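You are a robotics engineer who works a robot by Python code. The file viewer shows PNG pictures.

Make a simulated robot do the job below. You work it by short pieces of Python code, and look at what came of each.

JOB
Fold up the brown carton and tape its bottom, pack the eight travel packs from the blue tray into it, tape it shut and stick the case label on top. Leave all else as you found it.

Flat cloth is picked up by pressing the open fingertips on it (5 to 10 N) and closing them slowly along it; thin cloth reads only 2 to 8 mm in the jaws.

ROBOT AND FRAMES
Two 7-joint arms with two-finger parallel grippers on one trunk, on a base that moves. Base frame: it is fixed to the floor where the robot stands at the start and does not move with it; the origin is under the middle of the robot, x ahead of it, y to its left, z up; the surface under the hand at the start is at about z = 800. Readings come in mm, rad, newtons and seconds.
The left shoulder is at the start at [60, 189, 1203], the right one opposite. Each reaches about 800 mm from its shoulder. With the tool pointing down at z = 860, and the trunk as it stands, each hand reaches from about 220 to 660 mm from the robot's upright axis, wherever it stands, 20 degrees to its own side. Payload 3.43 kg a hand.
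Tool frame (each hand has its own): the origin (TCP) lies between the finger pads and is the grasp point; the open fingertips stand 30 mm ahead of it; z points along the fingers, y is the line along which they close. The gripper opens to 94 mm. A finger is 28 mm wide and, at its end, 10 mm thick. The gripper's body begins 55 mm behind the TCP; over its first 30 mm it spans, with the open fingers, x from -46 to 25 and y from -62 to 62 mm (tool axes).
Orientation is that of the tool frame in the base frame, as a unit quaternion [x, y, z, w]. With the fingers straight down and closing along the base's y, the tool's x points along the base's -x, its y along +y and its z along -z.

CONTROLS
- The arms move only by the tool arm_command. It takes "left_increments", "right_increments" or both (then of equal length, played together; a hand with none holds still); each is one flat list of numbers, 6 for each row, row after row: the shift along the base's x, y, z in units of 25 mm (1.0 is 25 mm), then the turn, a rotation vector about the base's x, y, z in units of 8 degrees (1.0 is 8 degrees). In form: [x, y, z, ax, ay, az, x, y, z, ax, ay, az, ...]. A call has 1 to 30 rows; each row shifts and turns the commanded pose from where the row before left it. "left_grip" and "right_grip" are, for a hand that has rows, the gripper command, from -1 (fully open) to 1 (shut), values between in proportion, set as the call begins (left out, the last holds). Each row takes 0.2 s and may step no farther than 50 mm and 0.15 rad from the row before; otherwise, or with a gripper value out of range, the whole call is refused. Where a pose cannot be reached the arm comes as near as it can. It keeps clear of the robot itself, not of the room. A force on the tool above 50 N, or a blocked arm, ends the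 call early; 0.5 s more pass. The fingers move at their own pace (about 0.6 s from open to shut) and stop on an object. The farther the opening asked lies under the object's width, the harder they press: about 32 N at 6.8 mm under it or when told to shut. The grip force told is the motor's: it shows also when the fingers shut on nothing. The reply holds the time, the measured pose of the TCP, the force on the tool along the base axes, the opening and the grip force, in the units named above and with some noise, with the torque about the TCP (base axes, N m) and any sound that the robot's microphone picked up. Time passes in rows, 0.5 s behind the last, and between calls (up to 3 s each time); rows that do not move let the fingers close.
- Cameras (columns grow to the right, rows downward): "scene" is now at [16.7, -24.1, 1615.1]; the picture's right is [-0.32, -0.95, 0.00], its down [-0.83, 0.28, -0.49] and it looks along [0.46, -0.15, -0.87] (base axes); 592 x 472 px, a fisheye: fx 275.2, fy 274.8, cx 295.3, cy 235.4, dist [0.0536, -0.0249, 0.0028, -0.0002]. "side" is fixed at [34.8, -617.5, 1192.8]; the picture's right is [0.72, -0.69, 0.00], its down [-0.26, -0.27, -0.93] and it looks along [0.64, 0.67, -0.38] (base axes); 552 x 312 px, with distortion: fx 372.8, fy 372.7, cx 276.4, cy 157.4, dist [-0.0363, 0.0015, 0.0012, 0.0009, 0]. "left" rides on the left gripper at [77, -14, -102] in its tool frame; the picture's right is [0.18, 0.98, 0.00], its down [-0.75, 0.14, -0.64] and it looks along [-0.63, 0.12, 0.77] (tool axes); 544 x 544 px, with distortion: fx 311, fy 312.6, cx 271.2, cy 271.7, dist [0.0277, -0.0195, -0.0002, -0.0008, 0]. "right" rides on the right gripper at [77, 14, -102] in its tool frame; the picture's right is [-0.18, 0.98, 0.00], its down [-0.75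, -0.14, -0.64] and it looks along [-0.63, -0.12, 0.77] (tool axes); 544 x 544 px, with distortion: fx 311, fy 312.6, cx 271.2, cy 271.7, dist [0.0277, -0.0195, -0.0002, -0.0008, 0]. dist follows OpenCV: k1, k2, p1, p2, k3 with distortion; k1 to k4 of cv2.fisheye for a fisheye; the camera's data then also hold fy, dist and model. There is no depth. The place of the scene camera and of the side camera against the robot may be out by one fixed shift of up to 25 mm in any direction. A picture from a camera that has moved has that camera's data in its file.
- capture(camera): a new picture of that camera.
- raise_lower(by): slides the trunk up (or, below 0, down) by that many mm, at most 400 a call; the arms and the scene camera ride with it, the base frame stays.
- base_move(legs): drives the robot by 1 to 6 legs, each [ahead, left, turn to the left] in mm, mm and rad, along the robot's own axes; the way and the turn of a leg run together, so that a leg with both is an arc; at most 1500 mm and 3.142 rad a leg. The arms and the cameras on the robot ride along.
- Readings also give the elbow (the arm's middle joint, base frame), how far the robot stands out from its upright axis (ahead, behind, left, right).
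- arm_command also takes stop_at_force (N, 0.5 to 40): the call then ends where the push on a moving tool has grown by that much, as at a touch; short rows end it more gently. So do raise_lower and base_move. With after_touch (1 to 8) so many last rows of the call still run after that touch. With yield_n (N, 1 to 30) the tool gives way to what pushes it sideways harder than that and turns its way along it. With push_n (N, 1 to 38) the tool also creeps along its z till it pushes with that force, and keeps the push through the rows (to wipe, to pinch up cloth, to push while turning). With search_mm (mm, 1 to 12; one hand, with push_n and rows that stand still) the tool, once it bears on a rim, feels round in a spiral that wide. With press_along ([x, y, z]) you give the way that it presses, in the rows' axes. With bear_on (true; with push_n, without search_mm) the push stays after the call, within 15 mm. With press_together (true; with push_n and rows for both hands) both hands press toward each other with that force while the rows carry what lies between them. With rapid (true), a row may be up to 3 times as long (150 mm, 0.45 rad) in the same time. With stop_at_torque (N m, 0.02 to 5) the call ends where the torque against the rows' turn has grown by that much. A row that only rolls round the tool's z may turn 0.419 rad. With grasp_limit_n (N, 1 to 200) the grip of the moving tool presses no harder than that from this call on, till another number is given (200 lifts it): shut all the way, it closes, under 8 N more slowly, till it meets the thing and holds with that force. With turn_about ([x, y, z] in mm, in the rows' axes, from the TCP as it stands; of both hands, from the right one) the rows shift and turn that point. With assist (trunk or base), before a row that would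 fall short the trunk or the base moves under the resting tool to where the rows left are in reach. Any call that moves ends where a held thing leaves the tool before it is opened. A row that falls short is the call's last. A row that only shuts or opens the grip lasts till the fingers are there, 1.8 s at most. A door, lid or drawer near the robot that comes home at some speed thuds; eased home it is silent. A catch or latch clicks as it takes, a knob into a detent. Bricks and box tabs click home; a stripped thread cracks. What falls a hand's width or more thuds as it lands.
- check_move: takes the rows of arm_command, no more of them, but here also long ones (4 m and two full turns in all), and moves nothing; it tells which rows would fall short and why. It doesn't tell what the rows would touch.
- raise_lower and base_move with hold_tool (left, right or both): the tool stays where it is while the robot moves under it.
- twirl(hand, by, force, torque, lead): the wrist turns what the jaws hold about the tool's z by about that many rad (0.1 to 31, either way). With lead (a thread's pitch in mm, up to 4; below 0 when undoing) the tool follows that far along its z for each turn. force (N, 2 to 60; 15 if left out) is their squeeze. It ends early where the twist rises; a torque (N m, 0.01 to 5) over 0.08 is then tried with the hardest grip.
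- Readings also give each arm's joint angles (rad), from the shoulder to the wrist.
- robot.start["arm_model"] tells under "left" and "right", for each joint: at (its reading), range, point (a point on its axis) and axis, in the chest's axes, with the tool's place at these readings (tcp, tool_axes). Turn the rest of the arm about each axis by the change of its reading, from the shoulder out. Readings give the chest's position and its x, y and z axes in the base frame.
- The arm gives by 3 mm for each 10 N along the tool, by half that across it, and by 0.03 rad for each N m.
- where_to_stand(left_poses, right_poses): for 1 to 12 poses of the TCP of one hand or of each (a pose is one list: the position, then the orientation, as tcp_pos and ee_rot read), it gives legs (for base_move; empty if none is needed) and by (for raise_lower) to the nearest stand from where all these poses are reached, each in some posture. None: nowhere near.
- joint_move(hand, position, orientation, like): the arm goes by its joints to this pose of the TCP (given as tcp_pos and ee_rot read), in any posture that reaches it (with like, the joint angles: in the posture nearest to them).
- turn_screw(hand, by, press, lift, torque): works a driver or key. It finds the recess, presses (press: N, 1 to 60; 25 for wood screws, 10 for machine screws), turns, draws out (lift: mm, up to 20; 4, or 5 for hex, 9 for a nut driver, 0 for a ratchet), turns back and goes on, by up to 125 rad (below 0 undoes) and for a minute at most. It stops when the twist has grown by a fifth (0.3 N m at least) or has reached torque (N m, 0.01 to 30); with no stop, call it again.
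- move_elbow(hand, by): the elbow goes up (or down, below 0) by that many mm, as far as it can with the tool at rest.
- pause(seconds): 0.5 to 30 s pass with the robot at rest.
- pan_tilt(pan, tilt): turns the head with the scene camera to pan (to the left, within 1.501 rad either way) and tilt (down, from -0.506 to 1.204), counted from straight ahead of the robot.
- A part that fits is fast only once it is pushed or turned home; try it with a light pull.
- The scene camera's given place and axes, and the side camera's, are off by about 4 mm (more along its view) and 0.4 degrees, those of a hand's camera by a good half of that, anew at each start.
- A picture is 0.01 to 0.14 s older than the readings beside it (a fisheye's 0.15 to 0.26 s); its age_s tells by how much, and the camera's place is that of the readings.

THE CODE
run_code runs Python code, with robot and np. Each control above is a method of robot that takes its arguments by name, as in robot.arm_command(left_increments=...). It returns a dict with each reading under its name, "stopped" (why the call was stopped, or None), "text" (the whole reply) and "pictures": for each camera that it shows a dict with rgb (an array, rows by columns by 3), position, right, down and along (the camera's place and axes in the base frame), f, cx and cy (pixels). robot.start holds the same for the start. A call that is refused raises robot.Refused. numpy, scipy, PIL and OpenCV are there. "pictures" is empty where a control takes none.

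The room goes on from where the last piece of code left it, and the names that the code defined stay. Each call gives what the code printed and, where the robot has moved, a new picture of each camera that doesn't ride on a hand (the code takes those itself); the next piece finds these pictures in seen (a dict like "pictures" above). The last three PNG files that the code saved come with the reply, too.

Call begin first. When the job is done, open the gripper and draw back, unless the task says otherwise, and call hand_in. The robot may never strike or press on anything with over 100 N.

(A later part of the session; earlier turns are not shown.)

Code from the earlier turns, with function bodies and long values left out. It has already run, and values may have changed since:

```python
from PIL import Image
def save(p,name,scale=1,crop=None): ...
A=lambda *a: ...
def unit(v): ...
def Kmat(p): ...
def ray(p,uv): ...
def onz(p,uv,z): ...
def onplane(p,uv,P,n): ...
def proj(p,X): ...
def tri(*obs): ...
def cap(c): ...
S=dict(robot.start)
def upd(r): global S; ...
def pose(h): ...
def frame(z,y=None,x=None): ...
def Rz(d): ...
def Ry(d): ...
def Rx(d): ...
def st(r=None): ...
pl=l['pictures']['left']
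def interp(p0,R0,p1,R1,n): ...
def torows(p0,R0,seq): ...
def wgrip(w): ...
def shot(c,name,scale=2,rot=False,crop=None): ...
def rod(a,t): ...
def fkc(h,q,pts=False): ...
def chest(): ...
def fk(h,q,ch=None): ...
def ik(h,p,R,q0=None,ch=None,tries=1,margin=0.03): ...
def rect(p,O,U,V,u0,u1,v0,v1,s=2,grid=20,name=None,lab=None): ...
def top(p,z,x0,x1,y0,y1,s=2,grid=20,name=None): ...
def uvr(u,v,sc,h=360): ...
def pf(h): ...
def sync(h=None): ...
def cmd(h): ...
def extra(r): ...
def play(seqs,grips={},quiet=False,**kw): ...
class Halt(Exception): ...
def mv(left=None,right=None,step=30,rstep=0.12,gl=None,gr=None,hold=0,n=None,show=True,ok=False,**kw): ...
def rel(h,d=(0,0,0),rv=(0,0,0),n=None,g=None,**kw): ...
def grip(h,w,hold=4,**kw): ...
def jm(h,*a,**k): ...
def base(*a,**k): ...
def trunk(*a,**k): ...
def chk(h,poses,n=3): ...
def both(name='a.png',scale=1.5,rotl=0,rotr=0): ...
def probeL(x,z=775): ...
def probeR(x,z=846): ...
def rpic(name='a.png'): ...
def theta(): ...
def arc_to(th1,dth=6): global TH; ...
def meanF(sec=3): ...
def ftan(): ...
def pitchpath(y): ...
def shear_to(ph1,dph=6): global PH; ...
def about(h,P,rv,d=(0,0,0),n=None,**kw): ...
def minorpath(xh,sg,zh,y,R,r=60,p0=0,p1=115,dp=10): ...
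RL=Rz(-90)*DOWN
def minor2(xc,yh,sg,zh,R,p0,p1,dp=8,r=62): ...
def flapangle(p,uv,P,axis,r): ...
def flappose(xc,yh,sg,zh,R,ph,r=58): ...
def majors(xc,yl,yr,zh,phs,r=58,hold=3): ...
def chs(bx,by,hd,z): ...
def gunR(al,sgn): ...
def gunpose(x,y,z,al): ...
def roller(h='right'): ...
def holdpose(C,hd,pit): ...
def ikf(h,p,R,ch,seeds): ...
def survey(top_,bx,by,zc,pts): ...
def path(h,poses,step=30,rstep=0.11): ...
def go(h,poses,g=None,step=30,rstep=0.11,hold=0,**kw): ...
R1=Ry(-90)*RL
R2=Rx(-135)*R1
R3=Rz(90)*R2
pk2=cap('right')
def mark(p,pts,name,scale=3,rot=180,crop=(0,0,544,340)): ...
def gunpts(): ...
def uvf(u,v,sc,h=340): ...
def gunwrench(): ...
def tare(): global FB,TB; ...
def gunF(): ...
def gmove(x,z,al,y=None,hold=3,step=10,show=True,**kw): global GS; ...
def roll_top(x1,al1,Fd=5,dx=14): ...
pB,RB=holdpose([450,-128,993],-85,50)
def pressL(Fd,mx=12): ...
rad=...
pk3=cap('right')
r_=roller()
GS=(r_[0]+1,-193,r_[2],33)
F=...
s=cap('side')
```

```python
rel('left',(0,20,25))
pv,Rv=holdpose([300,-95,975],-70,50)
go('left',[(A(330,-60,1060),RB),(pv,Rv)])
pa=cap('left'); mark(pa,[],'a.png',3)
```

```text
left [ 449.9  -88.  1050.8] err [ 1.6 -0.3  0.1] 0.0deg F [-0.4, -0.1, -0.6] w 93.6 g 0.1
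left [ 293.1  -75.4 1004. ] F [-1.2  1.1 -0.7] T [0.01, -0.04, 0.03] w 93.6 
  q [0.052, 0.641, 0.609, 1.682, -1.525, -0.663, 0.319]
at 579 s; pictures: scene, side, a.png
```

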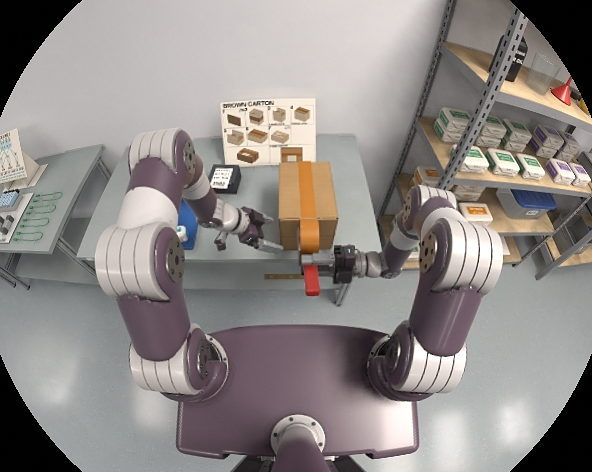

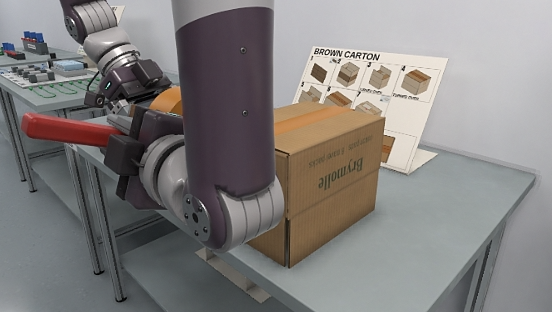

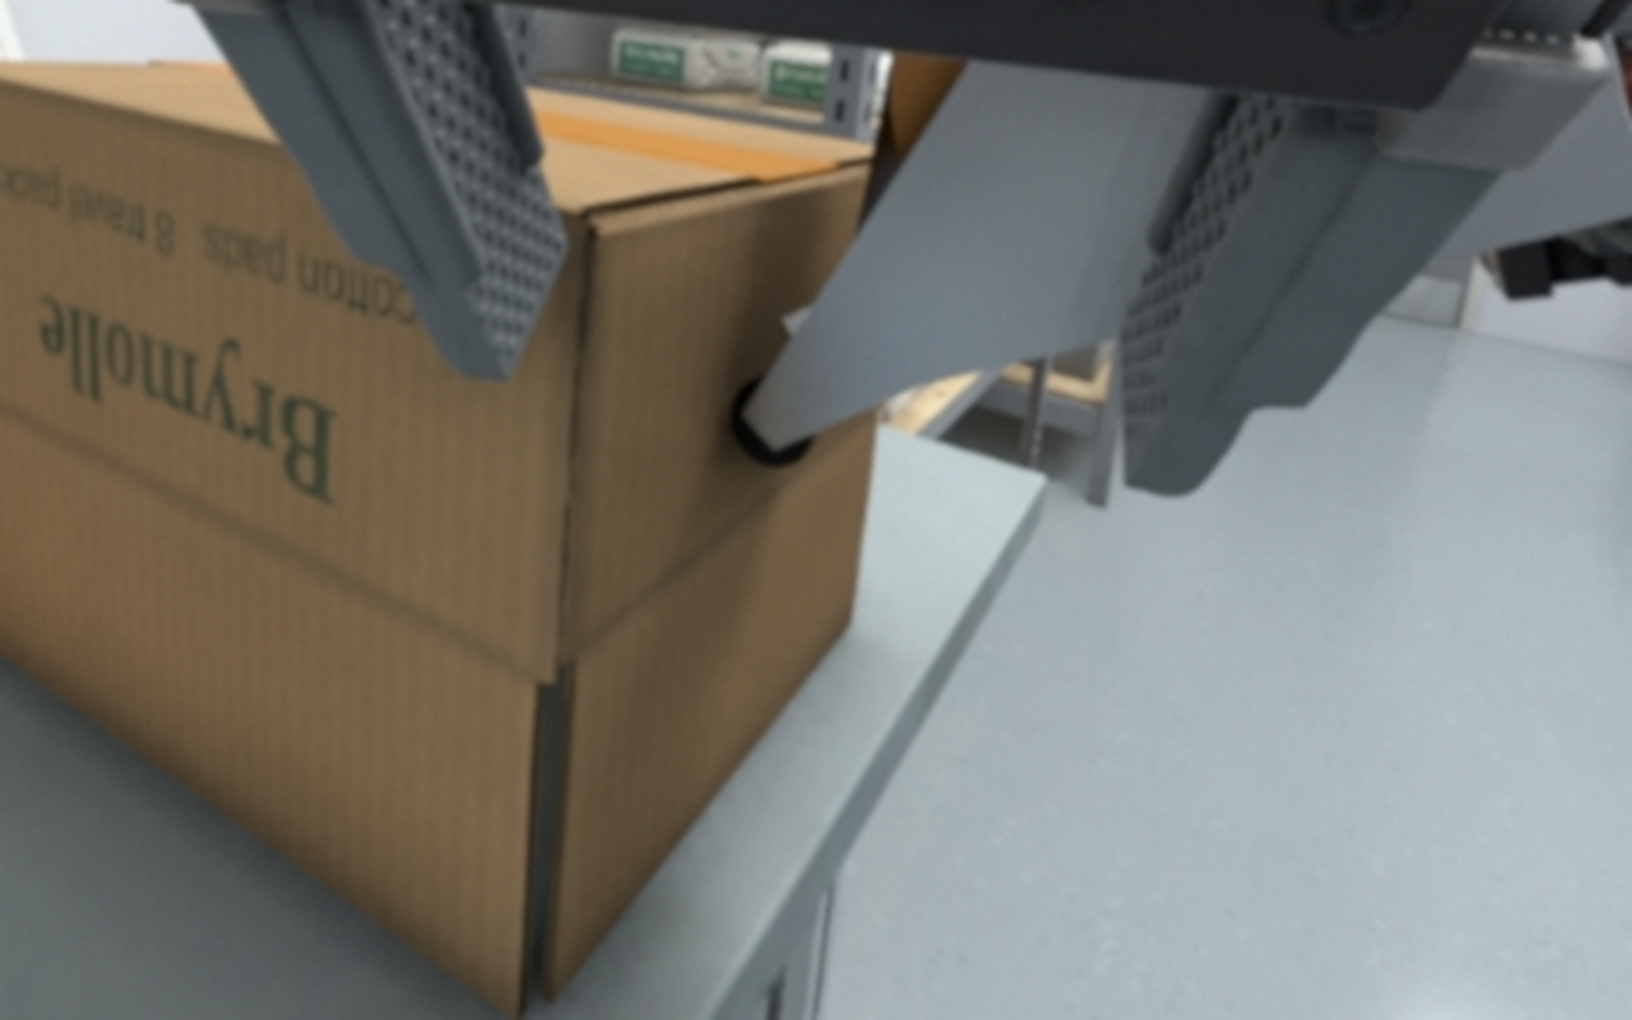

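```python
gmove(325,945,22,step=5)
gmove(300,965,22,step=5)
pv,Rv=holdpose([270,-100,985],-50,50)
go('left',[(pv,Rv)])
pa=cap('left'); mark(pa,[],'a.png',3)
```

```text
cmd [ 325 -192  945   22] roller [ 326.5 -192.4  946.5] Fg [ 0.4 -0.5 -0.3] Fraw [ 0.8 -0.5  0.3] w 26.0 | L [-0.2, 0.3, 0.0]
cmd [ 300 -192  965   22] roller [ 300.  -191.5  966.3] Fg [-0.6 -0.1  0.2] Fraw [-0.5 -0.1  0.3] w 26.0 | L [0.2, 0.9, 0.2]
left [ 258.1  -85.  1017. ] F [ 0.3  0.3 -0.4] T [0.03, 0.02, -0.02] w 93.6 
  q [-0.052, 0.372, 0.869, 1.827, -0.888, -0.649, 0.084]
at 584 s; pictures: scene, side, a.png
```

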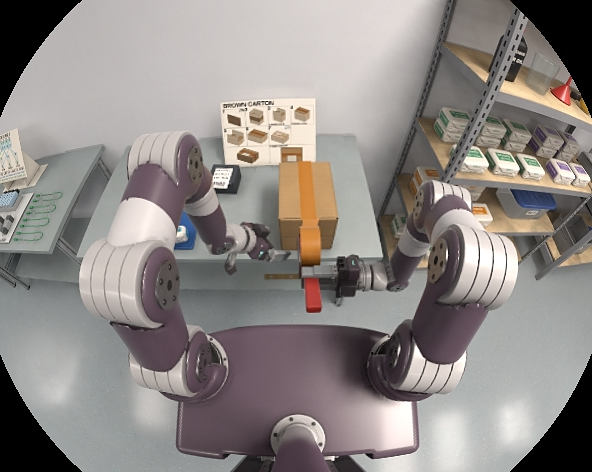

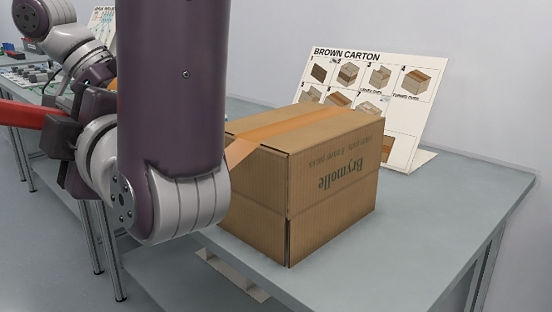

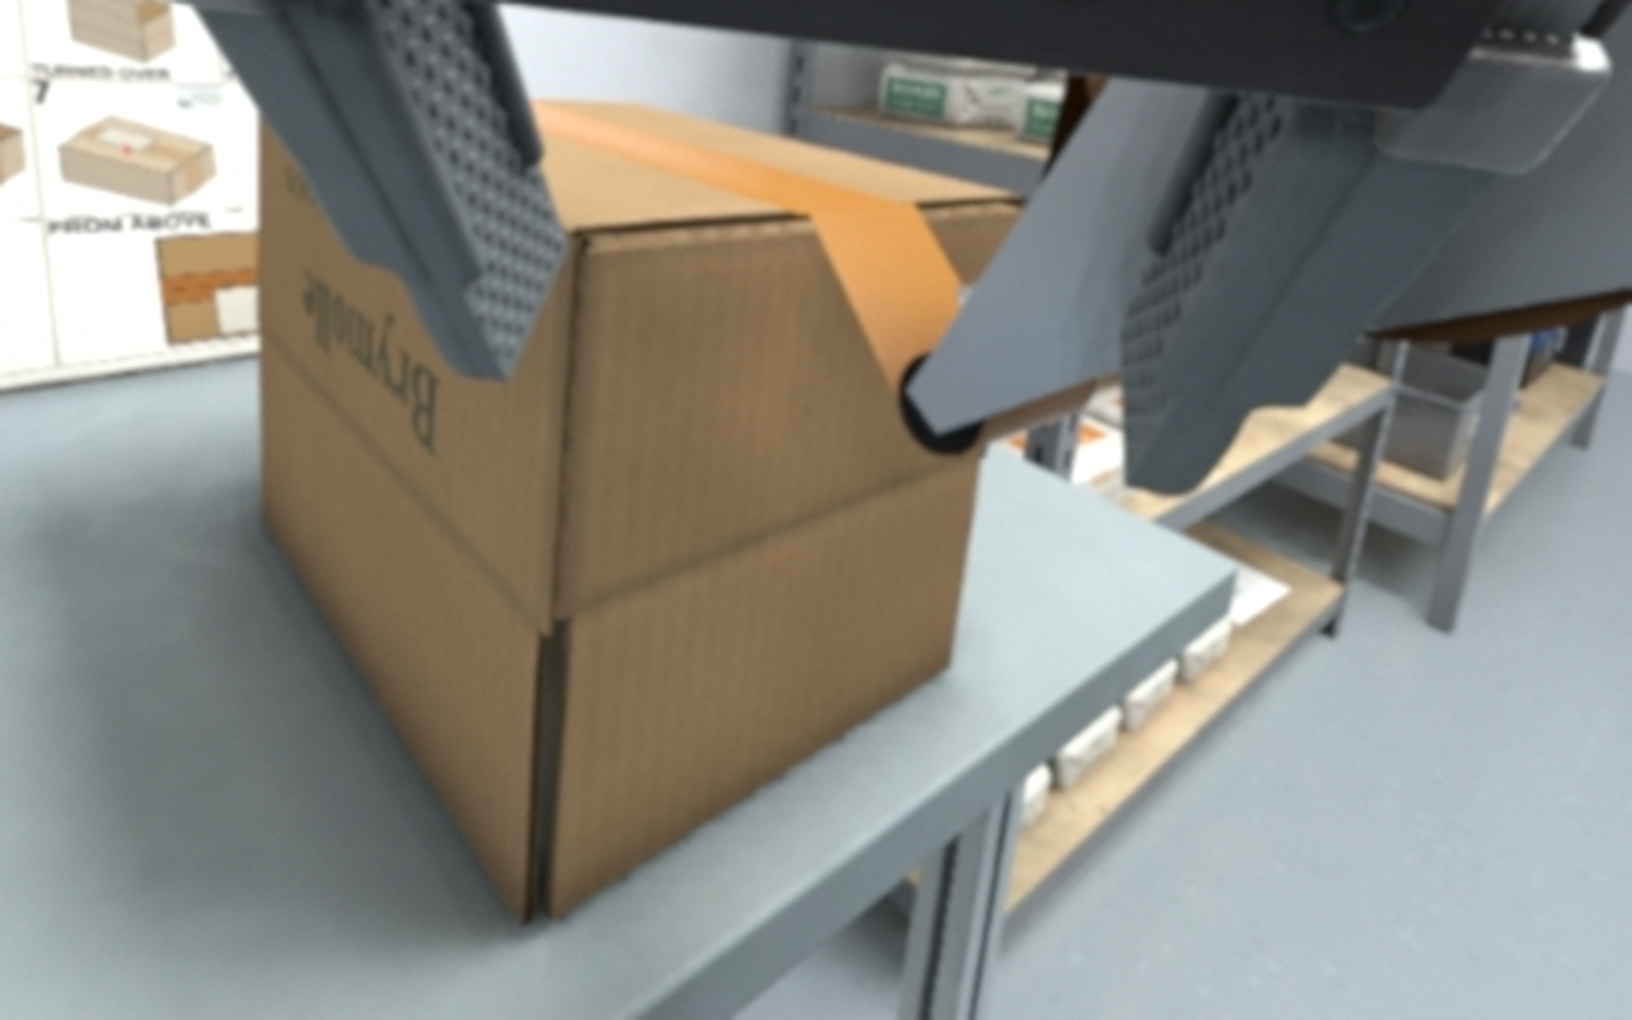

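```python
pB,RB=holdpose([450,-128,993],-85,50)
go('left',[(A(300,-50,1070),RB),(pB+A(0,0,30),RB)]); go('left',[(pB+A(0,0,3),RB)],step=10)
pressL(22)
gmove(338,984,22,step=8); tare()
for i in range(14):
    F=gmove(GS[0]+2,984,22)
    if F[0]<-5.5: break
for z in(977,970,963,956,949,942,936):
    F=gmove(GS[0]+np.clip((F[0]+6)*0.35,-2,2),z,22,step=4)
```

```text
left [ 451.9 -107.1 1055.7] F [ 0.1 -0.6 -0.6] T [0.0, -0.01, -0.01] w 93.6 
  q [-0.012, 1.166, 0.061, 1.03, -2.288, -1.009, 1.145]
left [ 450.6 -109.2 1026.8] F [-0.1 -0.1 -0.5] T [-0.01, 0.0, 0.0] w 93.6 
  q [-0.014, 1.222, 0.077, 0.998, -2.262, -0.979, 1.105]
left [ 450.4 -108.  1025.4] F [-0.5 -0.2 23.5] T [-0.26, 0.33, 0.0] w 93.3 
cmd [ 338 -192  984   22] roller [ 337.4 -191.7  987.5] Fg [ 0.3  0.2 -0.3] Fraw [0.7 0.2 0.3] w 26.0 | L [-1.5, -0.7, 23.9]
tare [-0.3  0.1  0. ] [-0.0, 0.03, -0.0]
cmd [ 340 -192  984   22] roller [ 339.6 -192.9  985.3] Fg [-0.1  0.1  0.1] Fraw [0.2 0.1 0.6] w 26.0 | L [-0.9, -0.1, 23.4]
cmd [ 342 -192  984   22] roller [ 342.3 -193.   983.4] Fg [ 0.1  0.2 -0.1] Fraw [0.1 0.2 0. ] w 26.0 | L [-2.7, 0.1, 23.0]
cmd [ 344 -192  984   22] roller [ 346.1 -191.7  984.2] Fg [ 0.4 -0.2 -0.1] Fraw [ 0.5 -0.2  0.2] w 26.0 | L [-1.5, -0.4, 22.7]
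cmd [ 346 -192  984   22] roller [ 347.2 -194.8  986.2] Fg [-0.2 -0.2  0.1] Fraw [-0.2 -0.2  0.2] w 26.0 | L [-1.8, -0.6, 22.9]
cmd [ 348 -192  984   22] roller [ 347.1 -193.1  984.7] Fg [-0.2 -0.2 -0.1] Fraw [-0.2 -0.2  0. ] w 26.0 | L [-0.9, -0.1, 22.7]
cmd [ 350 -192  984   22] roller [ 349.9 -192.9  985.5] Fg [-0.1  0.   0.1] Fraw [0.1 0.  0.5] w 26.0 | L [-1.8, -1.1, 23.6]
cmd [ 352 -192  984   22] roller [ 350.  -193.   983.1] Fg [-2.1  0.7  0. ] Fraw [-1.9  0.7  0.5] w 26.0 | L [-0.1, -0.9, 22.2]
  > heard: rip
cmd [ 354 -192  984   22] roller [ 348.5 -193.7  981.3] Fg [-6.2 -0.2  0.6] Fraw [-6.4 -0.2  0.3] w 26.0 | L [1.4, -0.7, 22.0]
cmd [ 353.9 -192.   977.    22. ] roller [ 350.1 -192.3  976.6] Fg [-5.  -0.8  0.5] Fraw [-5.  -0.8  0.5] w 26.0 | L [0.4, -0.5, 21.9]
  > heard: rip
cmd [ 354.3 -192.   970.    22. ] roller [ 349.  -193.3  969.4] Fg [-3.5  0.4 -0.1] Fraw [-3.7  0.4 -0.5] w 26.0 | L [-0.1, -0.6, 22.1]
cmd [ 355.2 -192.   963.    22. ] roller [ 349.3 -192.3  961.3] Fg [-6.1  0.6  0.4] Fraw [-6.4  0.6  0. ] w 26.0 | L [1.7, -0.1, 21.6]
  > heard: rip
cmd [ 355.1 -192.   956.    22. ] roller [ 350.4 -192.3  955.4] Fg [-6.6  0.6  0.4] Fraw [-6.6  0.6  0.5] w 26.0 | L [1.4, -1.1, 21.2]
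cmd [ 354.9 -192.   949.    22. ] roller [ 349.4 -194.   947. ] Fg [-4.5 -0.2  0.1] Fraw [-4.5 -0.2  0.2] w 26.0 | L [0.4, -0.5, 21.6]
cmd [ 355.4 -192.   942.    22. ] roller [ 350.4 -192.3  940.7] Fg [-6.1 -1.1  0.2] Fraw [-5.5 -1.1  1.2] w 26.0 | L [1.9, -1.0, 22.4]
cmd [ 355.4 -192.   936.    22. ] roller [ 349.7 -192.6  934. ] Fg [-6.6  0.2  0.5] Fraw [-6.5  0.2  0.6] w 26.0 | L [1.2, -1.5, 21.6]
at 616 s; pictures: scene, side
```

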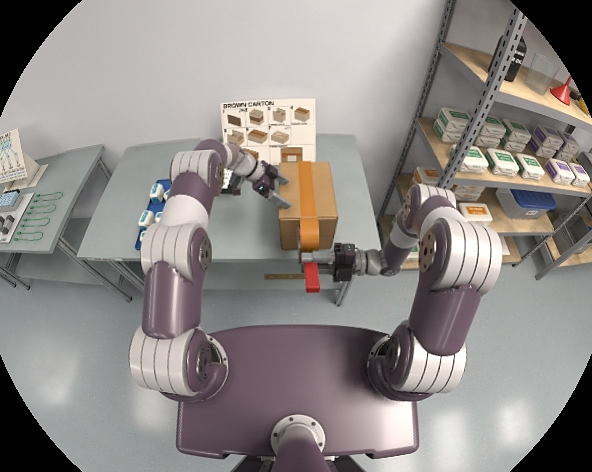

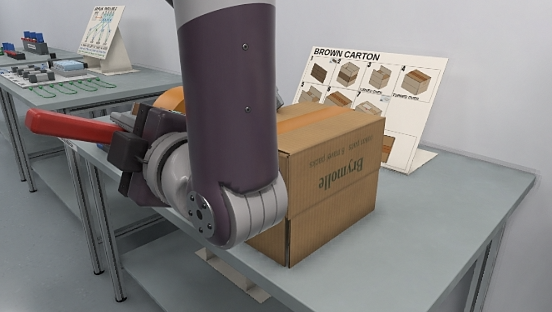

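```python
F=gmove(355.4,931,22,step=4)
for al in(30,38,44,48,52,56,60,64):
    a=np.radians(al); b=-12.1*np.cos(a)+25.6*np.sin(a)
    F=gmove(355-max(0,b-12),931,al,step=4)
    if 'heard' in S['text'] and 'rip' not in S['text']: break
s=cap('side'); save(s,'a.png',4,(140,40,360,240))
```

```text
cmd [ 355.4 -192.   931.    22. ] roller [ 349.1 -192.2  928.9] Fg [-5.9 -0.9  0.3] Fraw [-5.5 -0.9  1. ] w 26.0 | L [1.1, -0.8, 21.7]
cmd [ 355 -192  931   30] roller [ 350.6 -191.6  928.3] Fg [-3.5 -0.3 -0.3] Fraw [-3.9 -0.3 -0.8] w 26.0 | L [-0.6, -0.6, 22.5]
cmd [ 355 -192  931   38] roller [ 351.1 -191.6  928.3] Fg [-4.3 -0.3 -0.7] Fraw [-4.4 -0.3 -0.8] w 26.0 | L [0.6, 0.1, 22.6]
cmd [ 355 -192  931   44] roller [ 350.  -191.4  929.6] Fg [-4.6 -1.3 -0.2] Fraw [-4.4 -1.3 -0. ] w 26.0 | L [-0.1, 0.2, 22.4]
  > heard: snap
cmd [ 355 -192  931   48] roller [ 350.8 -192.3  929.7] Fg [-6.3 -1.3  3.7] Fraw [-7.  -1.3  3.2] w 26.1 | L [2.6, 0.3, 21.3]
at 621 s; pictures: scene, side, a.png
```

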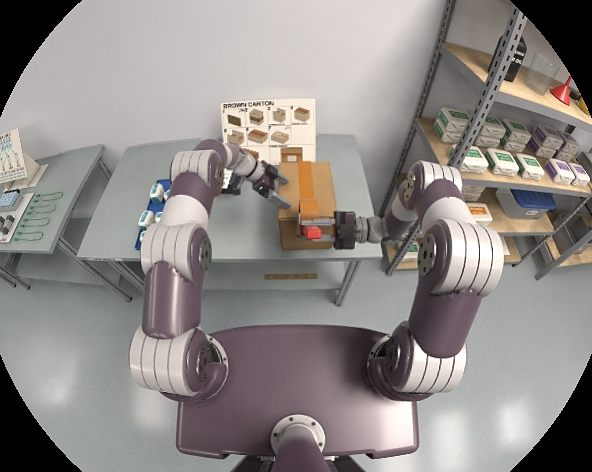

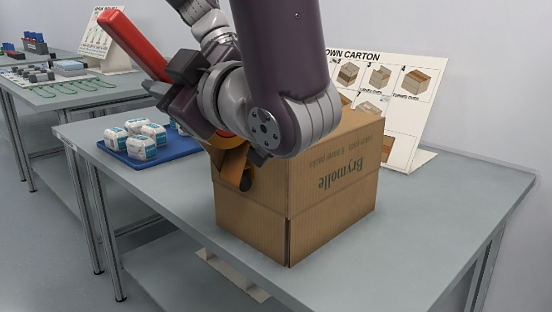

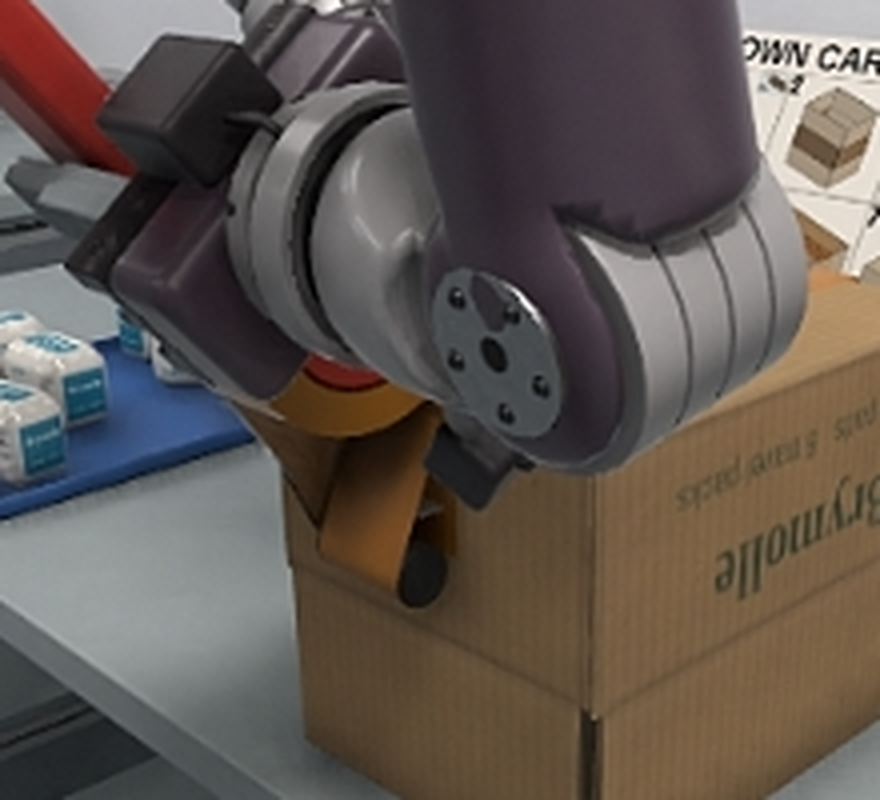

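```python
gmove(335,931,46,step=10,hold=1)
gmove(290,945,46,step=15,hold=1)
rel('left',(0,15,30))
gmove(280,1060,50,y=-330,step=25)
pv,Rv=holdpose([290,-130,1010],-35,60)
go('left',[(A(330,-70,1090),RB),(pv,Rv)])
pa=cap('left'); mark(pa,[],'a.png',2.5)
```

```text
cmd [ 335 -192  931   46] roller [ 335.4 -192.2  929.8] Fg [-0.1 -0.3  0. ] Fraw [ 0.8 -0.3  0.6] w 26.0 | L [-1.5, -0.7, 23.8]
cmd [ 290 -192  945   46] roller [ 290.7 -192.7  944.5] Fg [-0.1  0.  -0.1] Fraw [-0.2  0.  -0.2] w 26.0 | L [-1.0, -0.5, 22.5]
left [ 451.   -94.  1043.8] err [ 2.7 -0.2 -0.7] 0.1deg F [0.1, -0.5, -0.5] w 93.7 g 0.0
cmd [ 280 -330 1060   50] roller [ 279.8 -331.7 1059.2] Fg [-0.5  0.5  0.7] Fraw [-0.8  0.5  0.5] w 26.0 | L [-0.1, 0.2, 0.1]
left [ 277.7 -121.3 1043.3] F [-1.1 -0.6 -0.5] T [0.01, 0.0, -0.01] w 93.7 
  q [-0.307, 0.199, 0.93, 1.695, -0.679, -0.237, 0.396]
at 631 s; pictures: scene, side, a.png
```

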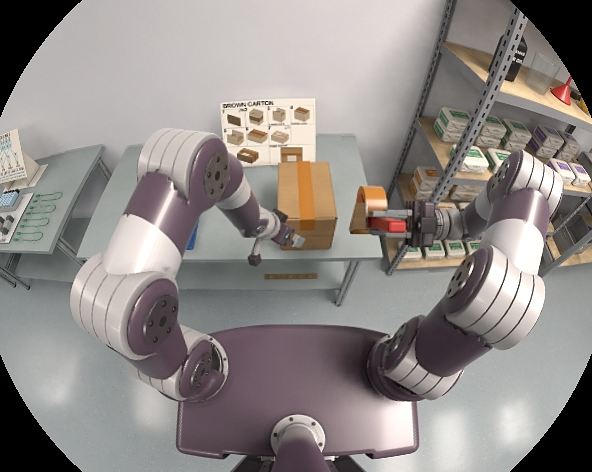

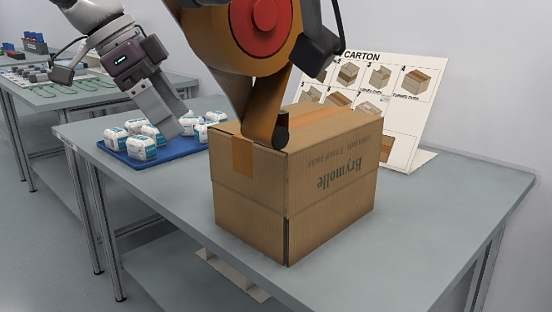

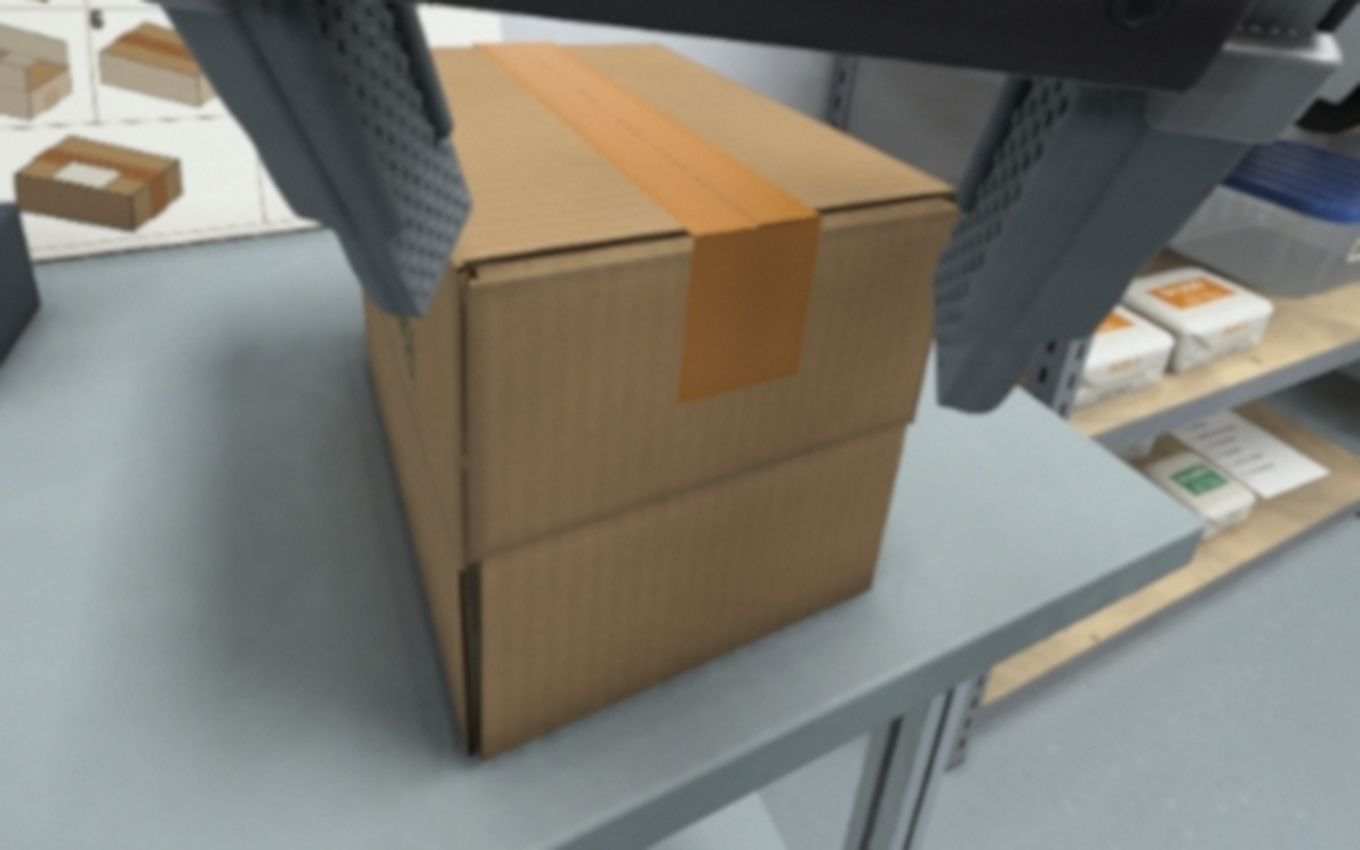

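```python
go('left',[(A(250,0,1120),Rv),(A(230,100,1160),Rv)])
def gun_flat():
    c=A(S['chest position']); ys=c[1]-189.3; x0=c[0]+216; dz=c[2]-1314
    P=[([x0+190,ys+85,1250+dz+25],R3),([x0+290,ys,1260+dz+25],R2),([x0+290,ys,1260+dz+25],R1),([x0+215,ys,1230+dz],Ry(-45)*RL),([x0+170,ys,1220+dz],RL)]
    t=chk('right',P,5); print(t)
    if 'every row' in t: go('right',P[:3]); go('right',P[3:])
def gun_up():
    c=A(S['chest position']); ys=c[1]-189.3; x0=c[0]+216; dz=c[2]-1314
    P=[([x0+170,ys,1220+dz],RL),([x0+215,ys,1230+dz],Ry(-45)*RL),([x0+290,ys,1260+dz+25],R1),([x0+290,ys,1260+dz+25],R2),([x0+190,ys+85,1250+dz+25],R3)]
    t=chk('right',P,5); print(t)
    if 'every row' in t: go('right',P[:3]); go('right',P[3:])
gun_flat()
```

```text
left [ 232.5   99.9 1157.6] F [ 0.1 -0.3 -0.9] T [-0.01, 0.0, 0.02] w 93.7 
  q [0.478, 0.239, 0.15, 2.299, -1.934, -0.499, 0.948]
every row is in reach
right [ 347.  -350.8 1246. ] F [ 0.3  0.9 -3.9] T [-0.31, 0.03, -0.03] w 26.0 
  q [0.009, -0.035, 0.958, 1.979, -0.003, -1.333, 1.569]
right [ 227.3 -350.7 1181.7] F [ 0.1 -1.1 -4.5] T [-0.37, -0.1, 0.02] w 26.0 
  q [0.01, 0.138, 0.305, 1.991, -0.002, 0.703, 1.567]
at 647 s; pictures: scene, side
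```

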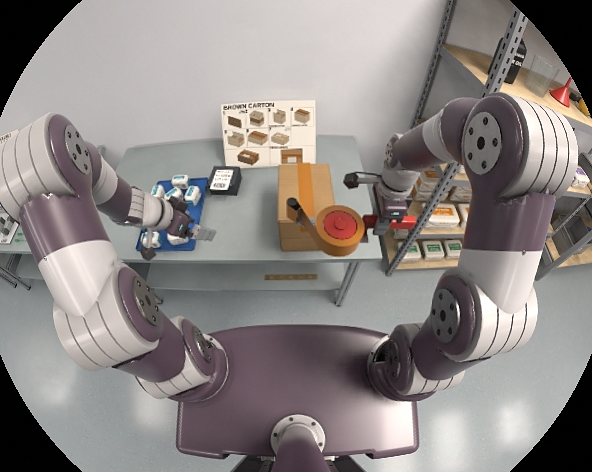

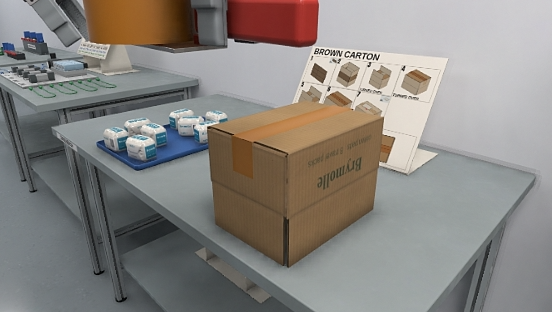

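```python
base([295,-10,0])
trunk(-30)
go('right',[([640,-380,1060],RL),([735,-380,960],RL),([735,-380,850],RL)])
r=mv(right=([735,-380,828],None),step=3,stop_at_force=3.5)
st()
```

```text
base [131.4, -166.2, 0.002] chest [135.2, -167.4, 1283.9] None
chest [133.5, -169.1, 1254.0] None
right [ 735.3 -379.5  850.4] F [ 0.5  0.  -3.3] T [-0.4, -0.04, -0.04] w 26.0 
  q [0.038, 1.557, 0.079, 0.667, -0.016, 0.833, 1.548]
  > stopped in row 3 (right hand): the force on the tool changed by as much as was asked; the commanded pose now lies on the row's line, as far along as the tool got
right [ 733.9 -379.8  846.9] err [-1.1  0.2 18.9] 0.6deg F [-0.5, 0.1, -4.4] w 26.0 g 31.8
left [ 527.2   90.2 1127.6] z [0.41, -0.29, -0.87] y [0.58, 0.82, 0.0] F [1.0, 0.3, -1.2] T [0.03, 0.01, 0.0] w 93.7 g 0.1
right [ 733.9 -379.8  846.9] z [0.0, -0.01, -1.0] y [1.0, -0.0, 0.0] F [-0.5, 0.1, -4.4] T [-0.35, -0.07, 0.0] w 26.0 g 31.8
t 655.1 stopped stopped in row 3 (right hand): the force on the tool changed by as much as was asked; the commanded pose now lies on the row's line, as far along as the tool got
at 655 s; pictures: scene, side
```

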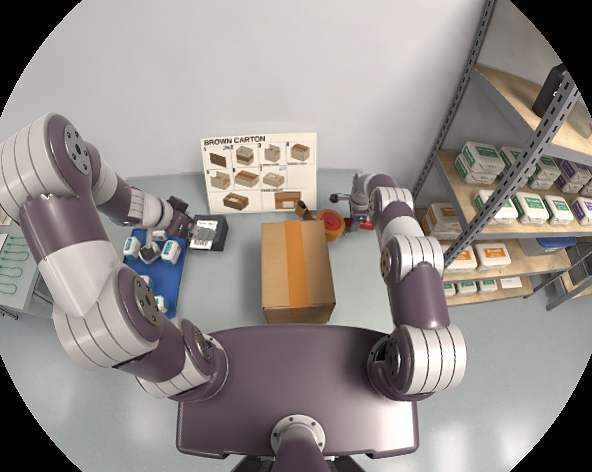

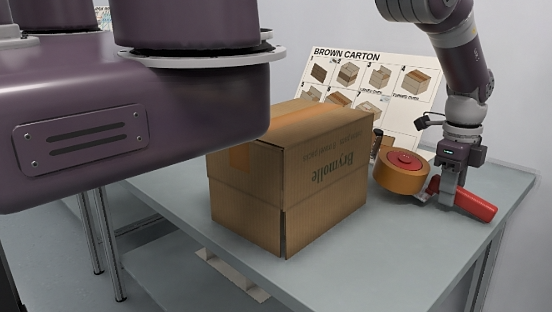

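```python
pk4=cap('right')
Image.fromarray(np.hstack([pk3['rgb'][:340],pk4['rgb'][:340]])).save('a.png')
for i in range(9):
    rel('right',(0,0,-1.5),hold=3,show=False); pf('right')
    if S['right_contact_force'][2]>-1: break
```

```text
right [ 735.6 -380.9  846.8] F [ 0.6 -0.5 -1.6] T [-0.51, -0.09, 0.05] w 26.0 
right [ 733.4 -380.6  844.5] F [-0.6  1.1 -2.5] T [-0.45, -0.07, 0.0] w 26.0 
right [ 733.8 -379.4  843.7] F [-0.3 -0.1 -3.1] T [-0.53, -0.07, 0.03] w 26.0 
right [ 733.8 -379.6  841.9] F [-0.9  0.4 -3.2] T [-0.46, -0.05, -0.03] w 26.0 
right [ 734.2 -380.1  840.4] F [-0.8  0.4 -3. ] T [-0.48, -0.03, -0.03] w 26.0 
right [ 734.5 -379.7  838.5] F [-0.5  0.4 -1.6] T [-0.52, -0.07, -0.02] w 26.0 
right [ 735.1 -380.4  836.7] F [ 0.6  0.  -2.9] T [-0.46, -0.07, 0.03] w 26.0 
right [ 733.4 -380.3  835.9] F [ 0.   0.9 -2.4] T [-0.51, -0.08, 0.01] w 26.0 
right [ 733.8 -380.5  835.5] F [-0.3  0.6 -1.1] T [-0.43, 0.02, 0.0] w 26.0
at 663 s; pictures: scene, side, a.png
```

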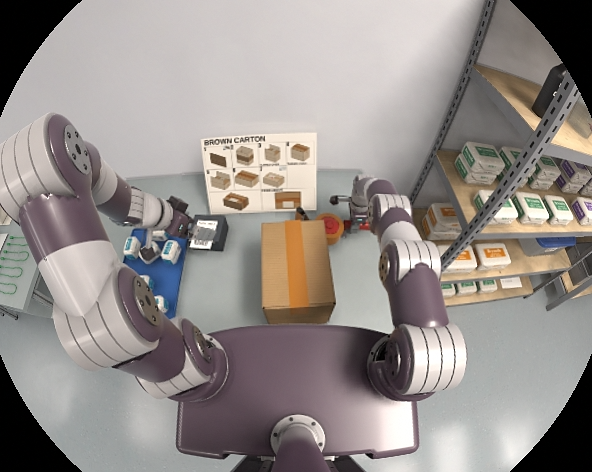

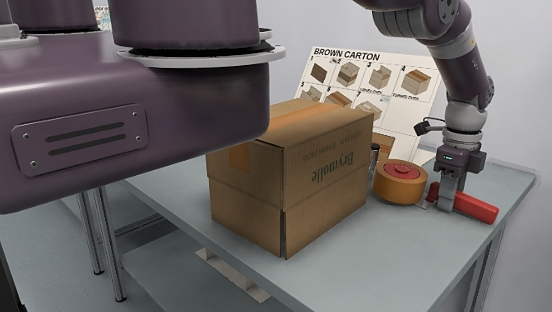

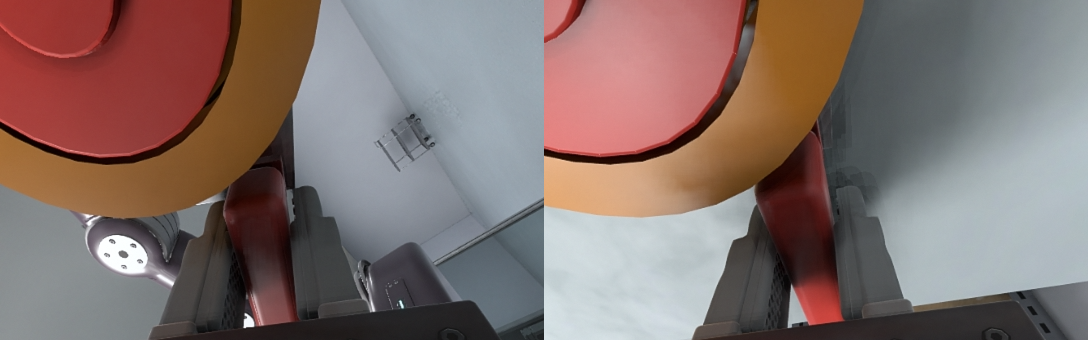

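```python
grip('right',46,hold=5)
rel('right',(0,0,60),step=10)
go('right',[([730,-300,950],RL)])
pg6=cap('right')
top(pg6,843,640,840,-500,-160,3,10,'a.png');
```

```text
right [ 734.5 -380.   833.6] err [ 0.6 -0.2  0.2] 0.6deg F [0.5, -0.7, -0.4] w 46.3 g 0.1
right [ 734.2 -378.2  893.8] err [0.3 1.6 0.4] 0.6deg F [0.0, -0.5, 0.4] w 46.3 g 0.0
right [ 729.1 -298.7  948.8] F [-0.4  0.4  0.4] T [0.0, 0.01, -0.02] w 46.3 
  q [-0.105, 1.213, 0.157, 0.92, 0.005, 0.85, 1.676]
at 668 s; pictures: scene, side, a.png
```

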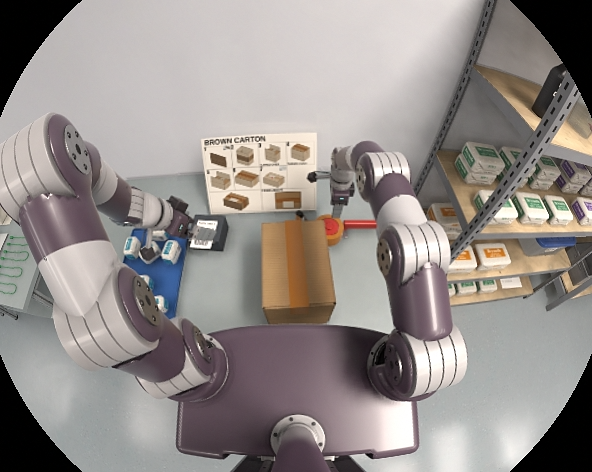

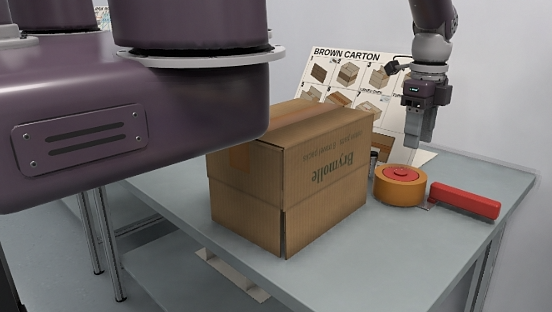

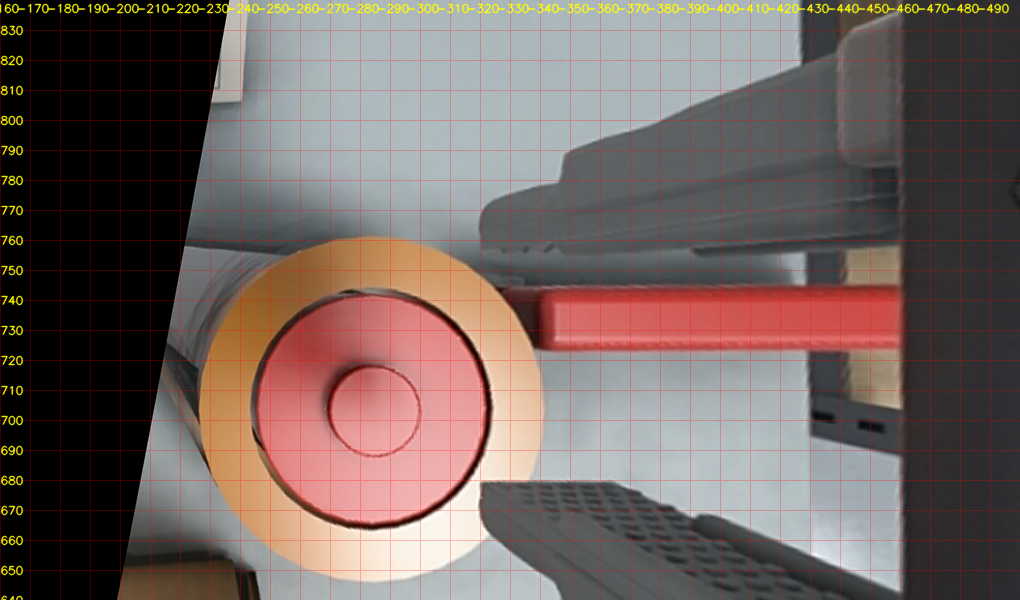

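```python
go('right',[([640,-370,1080],RL),([520,-400,1130],RL)],g=wgrip(20))
base([-150,-22,0])
sc=cap('scene'); top(sc,993,330,680,-320,-60,2,20,'a.png')
def sideR(h,al):
    a=np.radians(al); return frame([0,1 if h=='right' else -1,0],x=[np.cos(a),0,-np.sin(a)])
for h,y,sd in(('right',-313,[0.3,1.0,0.6,1.2,-1.8,-1.5,-1.2]),('left',-71,[0.3,1.0,0.6,1.2,-1.8,-1.5,1.2])):
    q=sd
    for z,al in[(913,0),(1020,0),(1020,90),(1020,180),(880,180)]:
        e,q=ik(h,[480,y,z],sideR(h,al),q0=q); print(h,z,al,round(e,1),np.round(q,2).tolist())
st()
```

```text
right [ 515.9 -400.1 1131.1] F [-0.1  0.2  0.4] T [0.02, -0.03, -0.01] w 20.1 
  q [0.133, 0.138, 0.405, 1.946, 0.007, 0.653, 1.433]
base [-21.3, -189.3, 0.002] chest [-20.9, -190.6, 1254.4] None
right 913 0 0.0 [0.3, 1.82, 0.16, 0.57, -1.83, -1.74, -1.01]
right 1020 0 0.0 [0.3, 1.33, 0.33, 1.01, -1.84, -1.71, -1.12]
right 1020 90 0.0 [0.3, 1.38, 0.2, 1.11, -1.84, -1.7, 0.43]
right 1020 180 0.0 [0.3, 1.43, 0.1, 1.18, -1.85, -1.7, 1.99]
right 880 180 1.4 [0.3, 2.25, -0.21, 0.34, -1.79, -1.77, 2.31]
left 913 0 0.0 [0.3, 1.79, 0.37, 0.31, -1.81, -1.76, -0.92]
left 1020 0 0.0 [0.3, 1.21, 0.67, 0.7, -1.83, -1.73, -1.03]
left 1020 90 0.0 [0.3, 1.27, 0.48, 0.89, -1.83, -1.71, 0.49]
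left 1020 180 0.0 [0.3, 1.33, 0.32, 1.02, -1.84, -1.7, 2.02]
left 880 180 1.4 [0.3, 2.25, -0.21, 0.34, -1.79, -1.77, 2.31]
left [ 371.4   67.4 1128.7] z [0.41, -0.29, -0.87] y [0.58, 0.82, 0.0] F [-0.6, 0.3, 0.0] T [0.02, 0.01, -0.01] w 93.7 g 0.0
right [ 362.  -421.7 1130.5] z [-0.0, 0.0, -1.0] y [1.0, 0.0, -0.0] F [0.1, -1.0, -0.7] T [-0.02, -0.02, 0.0] w 20.1 g 0.1
t 672.5 stopped None
at 673 s; pictures: scene, side, a.png
```

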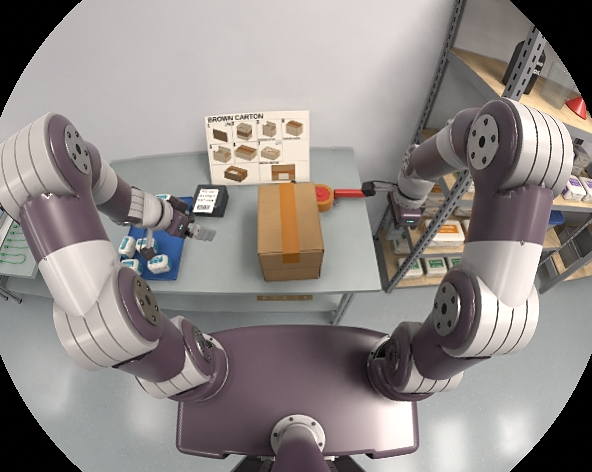

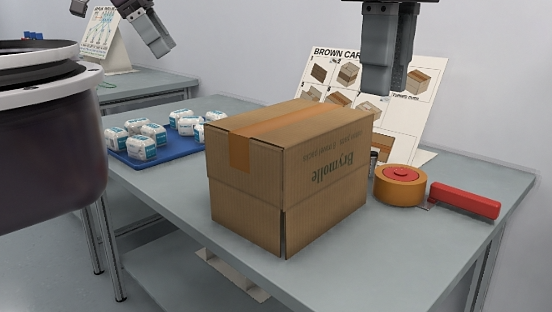

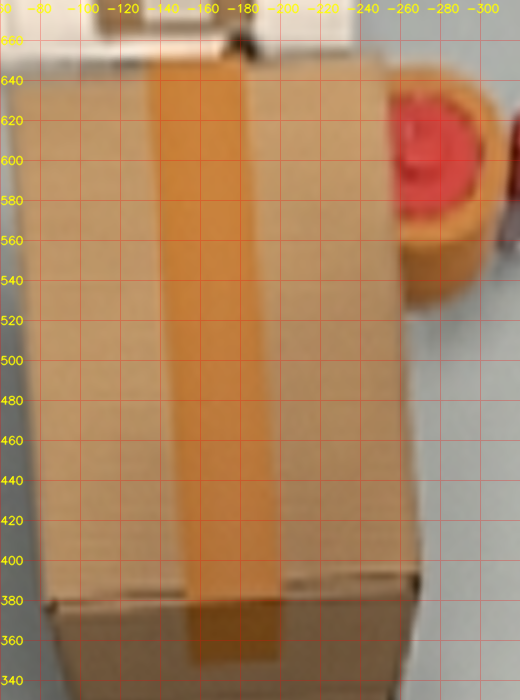

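```python
i1=top(pl,865,360,860,60,520,1.6,20); i2=top(sc,860,360,860,60,520,1.6,20)
Image.fromarray(np.hstack([i1,i2])).save('a.png')
```

```text
at 673 s; pictures: a.png
```

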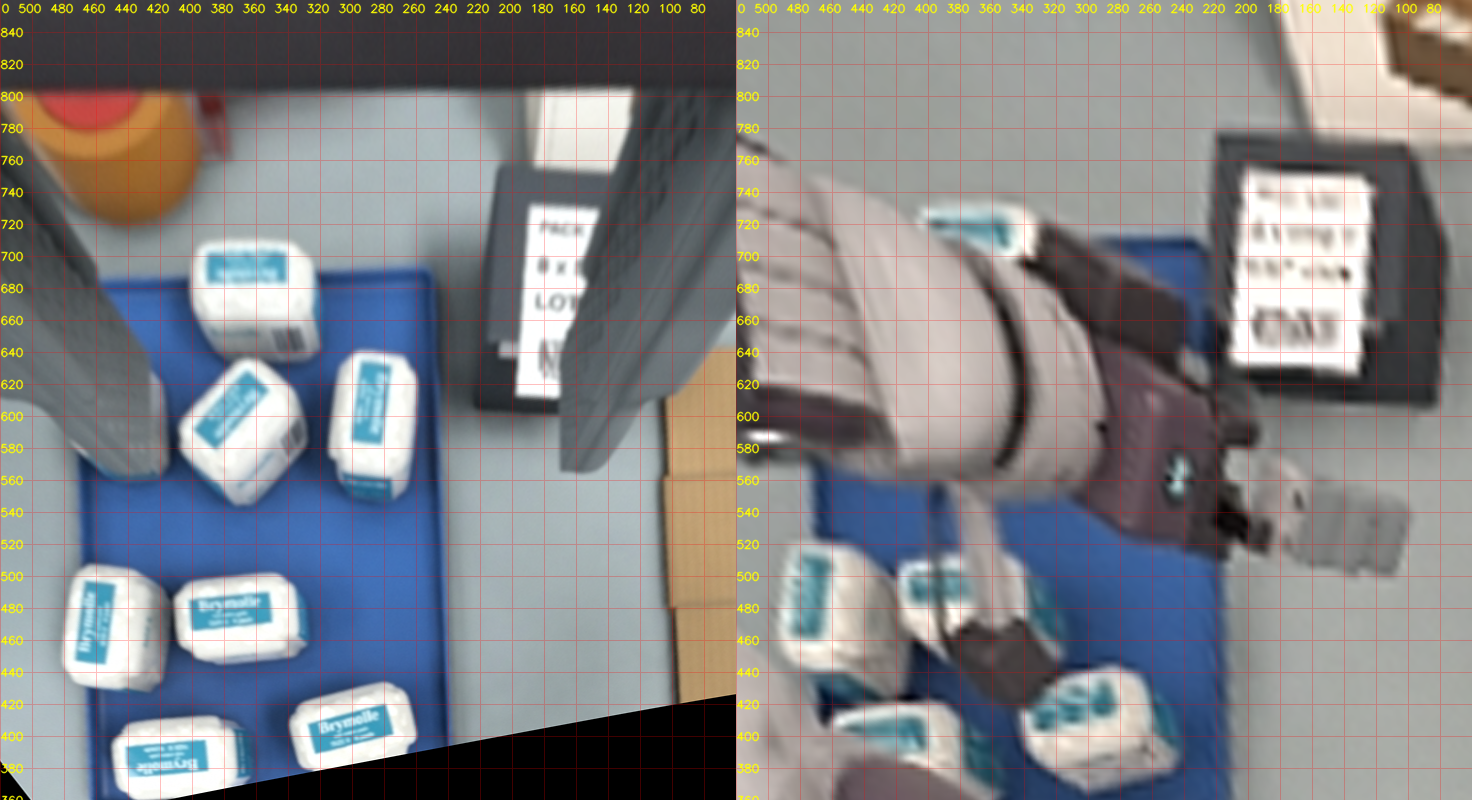

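```python
trunk(-50)
for h,y in(('right',-320),('left',-10)):
    e,q=ik(h,[450,y,1090],sideR(h,0),q0=[0.3,0.9,0.5,1.4,-1.8,-1.6,-1.1]); print(e,q)
    try: jm(h,[450,y,1090],sideR(h,0),q)
    except robot.Refused as ex: print(h,ex)
```

```text
chest [-19.4, -191.5, 1205.4] None
7.321581027488894e-05 [ 0.3  0.9  0.5  1.4 -1.9 -1.7 -1.1]
jm right [ 451.2 -320.6 1089.6] err [ 1.2 -0.6 -0.4] 0.1 [0.344, 0.826, 0.543, 1.293, -1.878, -1.726, -1.117] None
0.00020394227906570623 [ 0.4  0.9  0.4  1.3 -2.  -1.8 -1.1]
jm left [ 450.2  -10.3 1090.3] err [ 0.2 -0.3  0.3] 0.1 [0.447, 0.895, 0.527, 1.183, -1.963, -1.792, -1.082] None
at 679 s; pictures: scene, side
```

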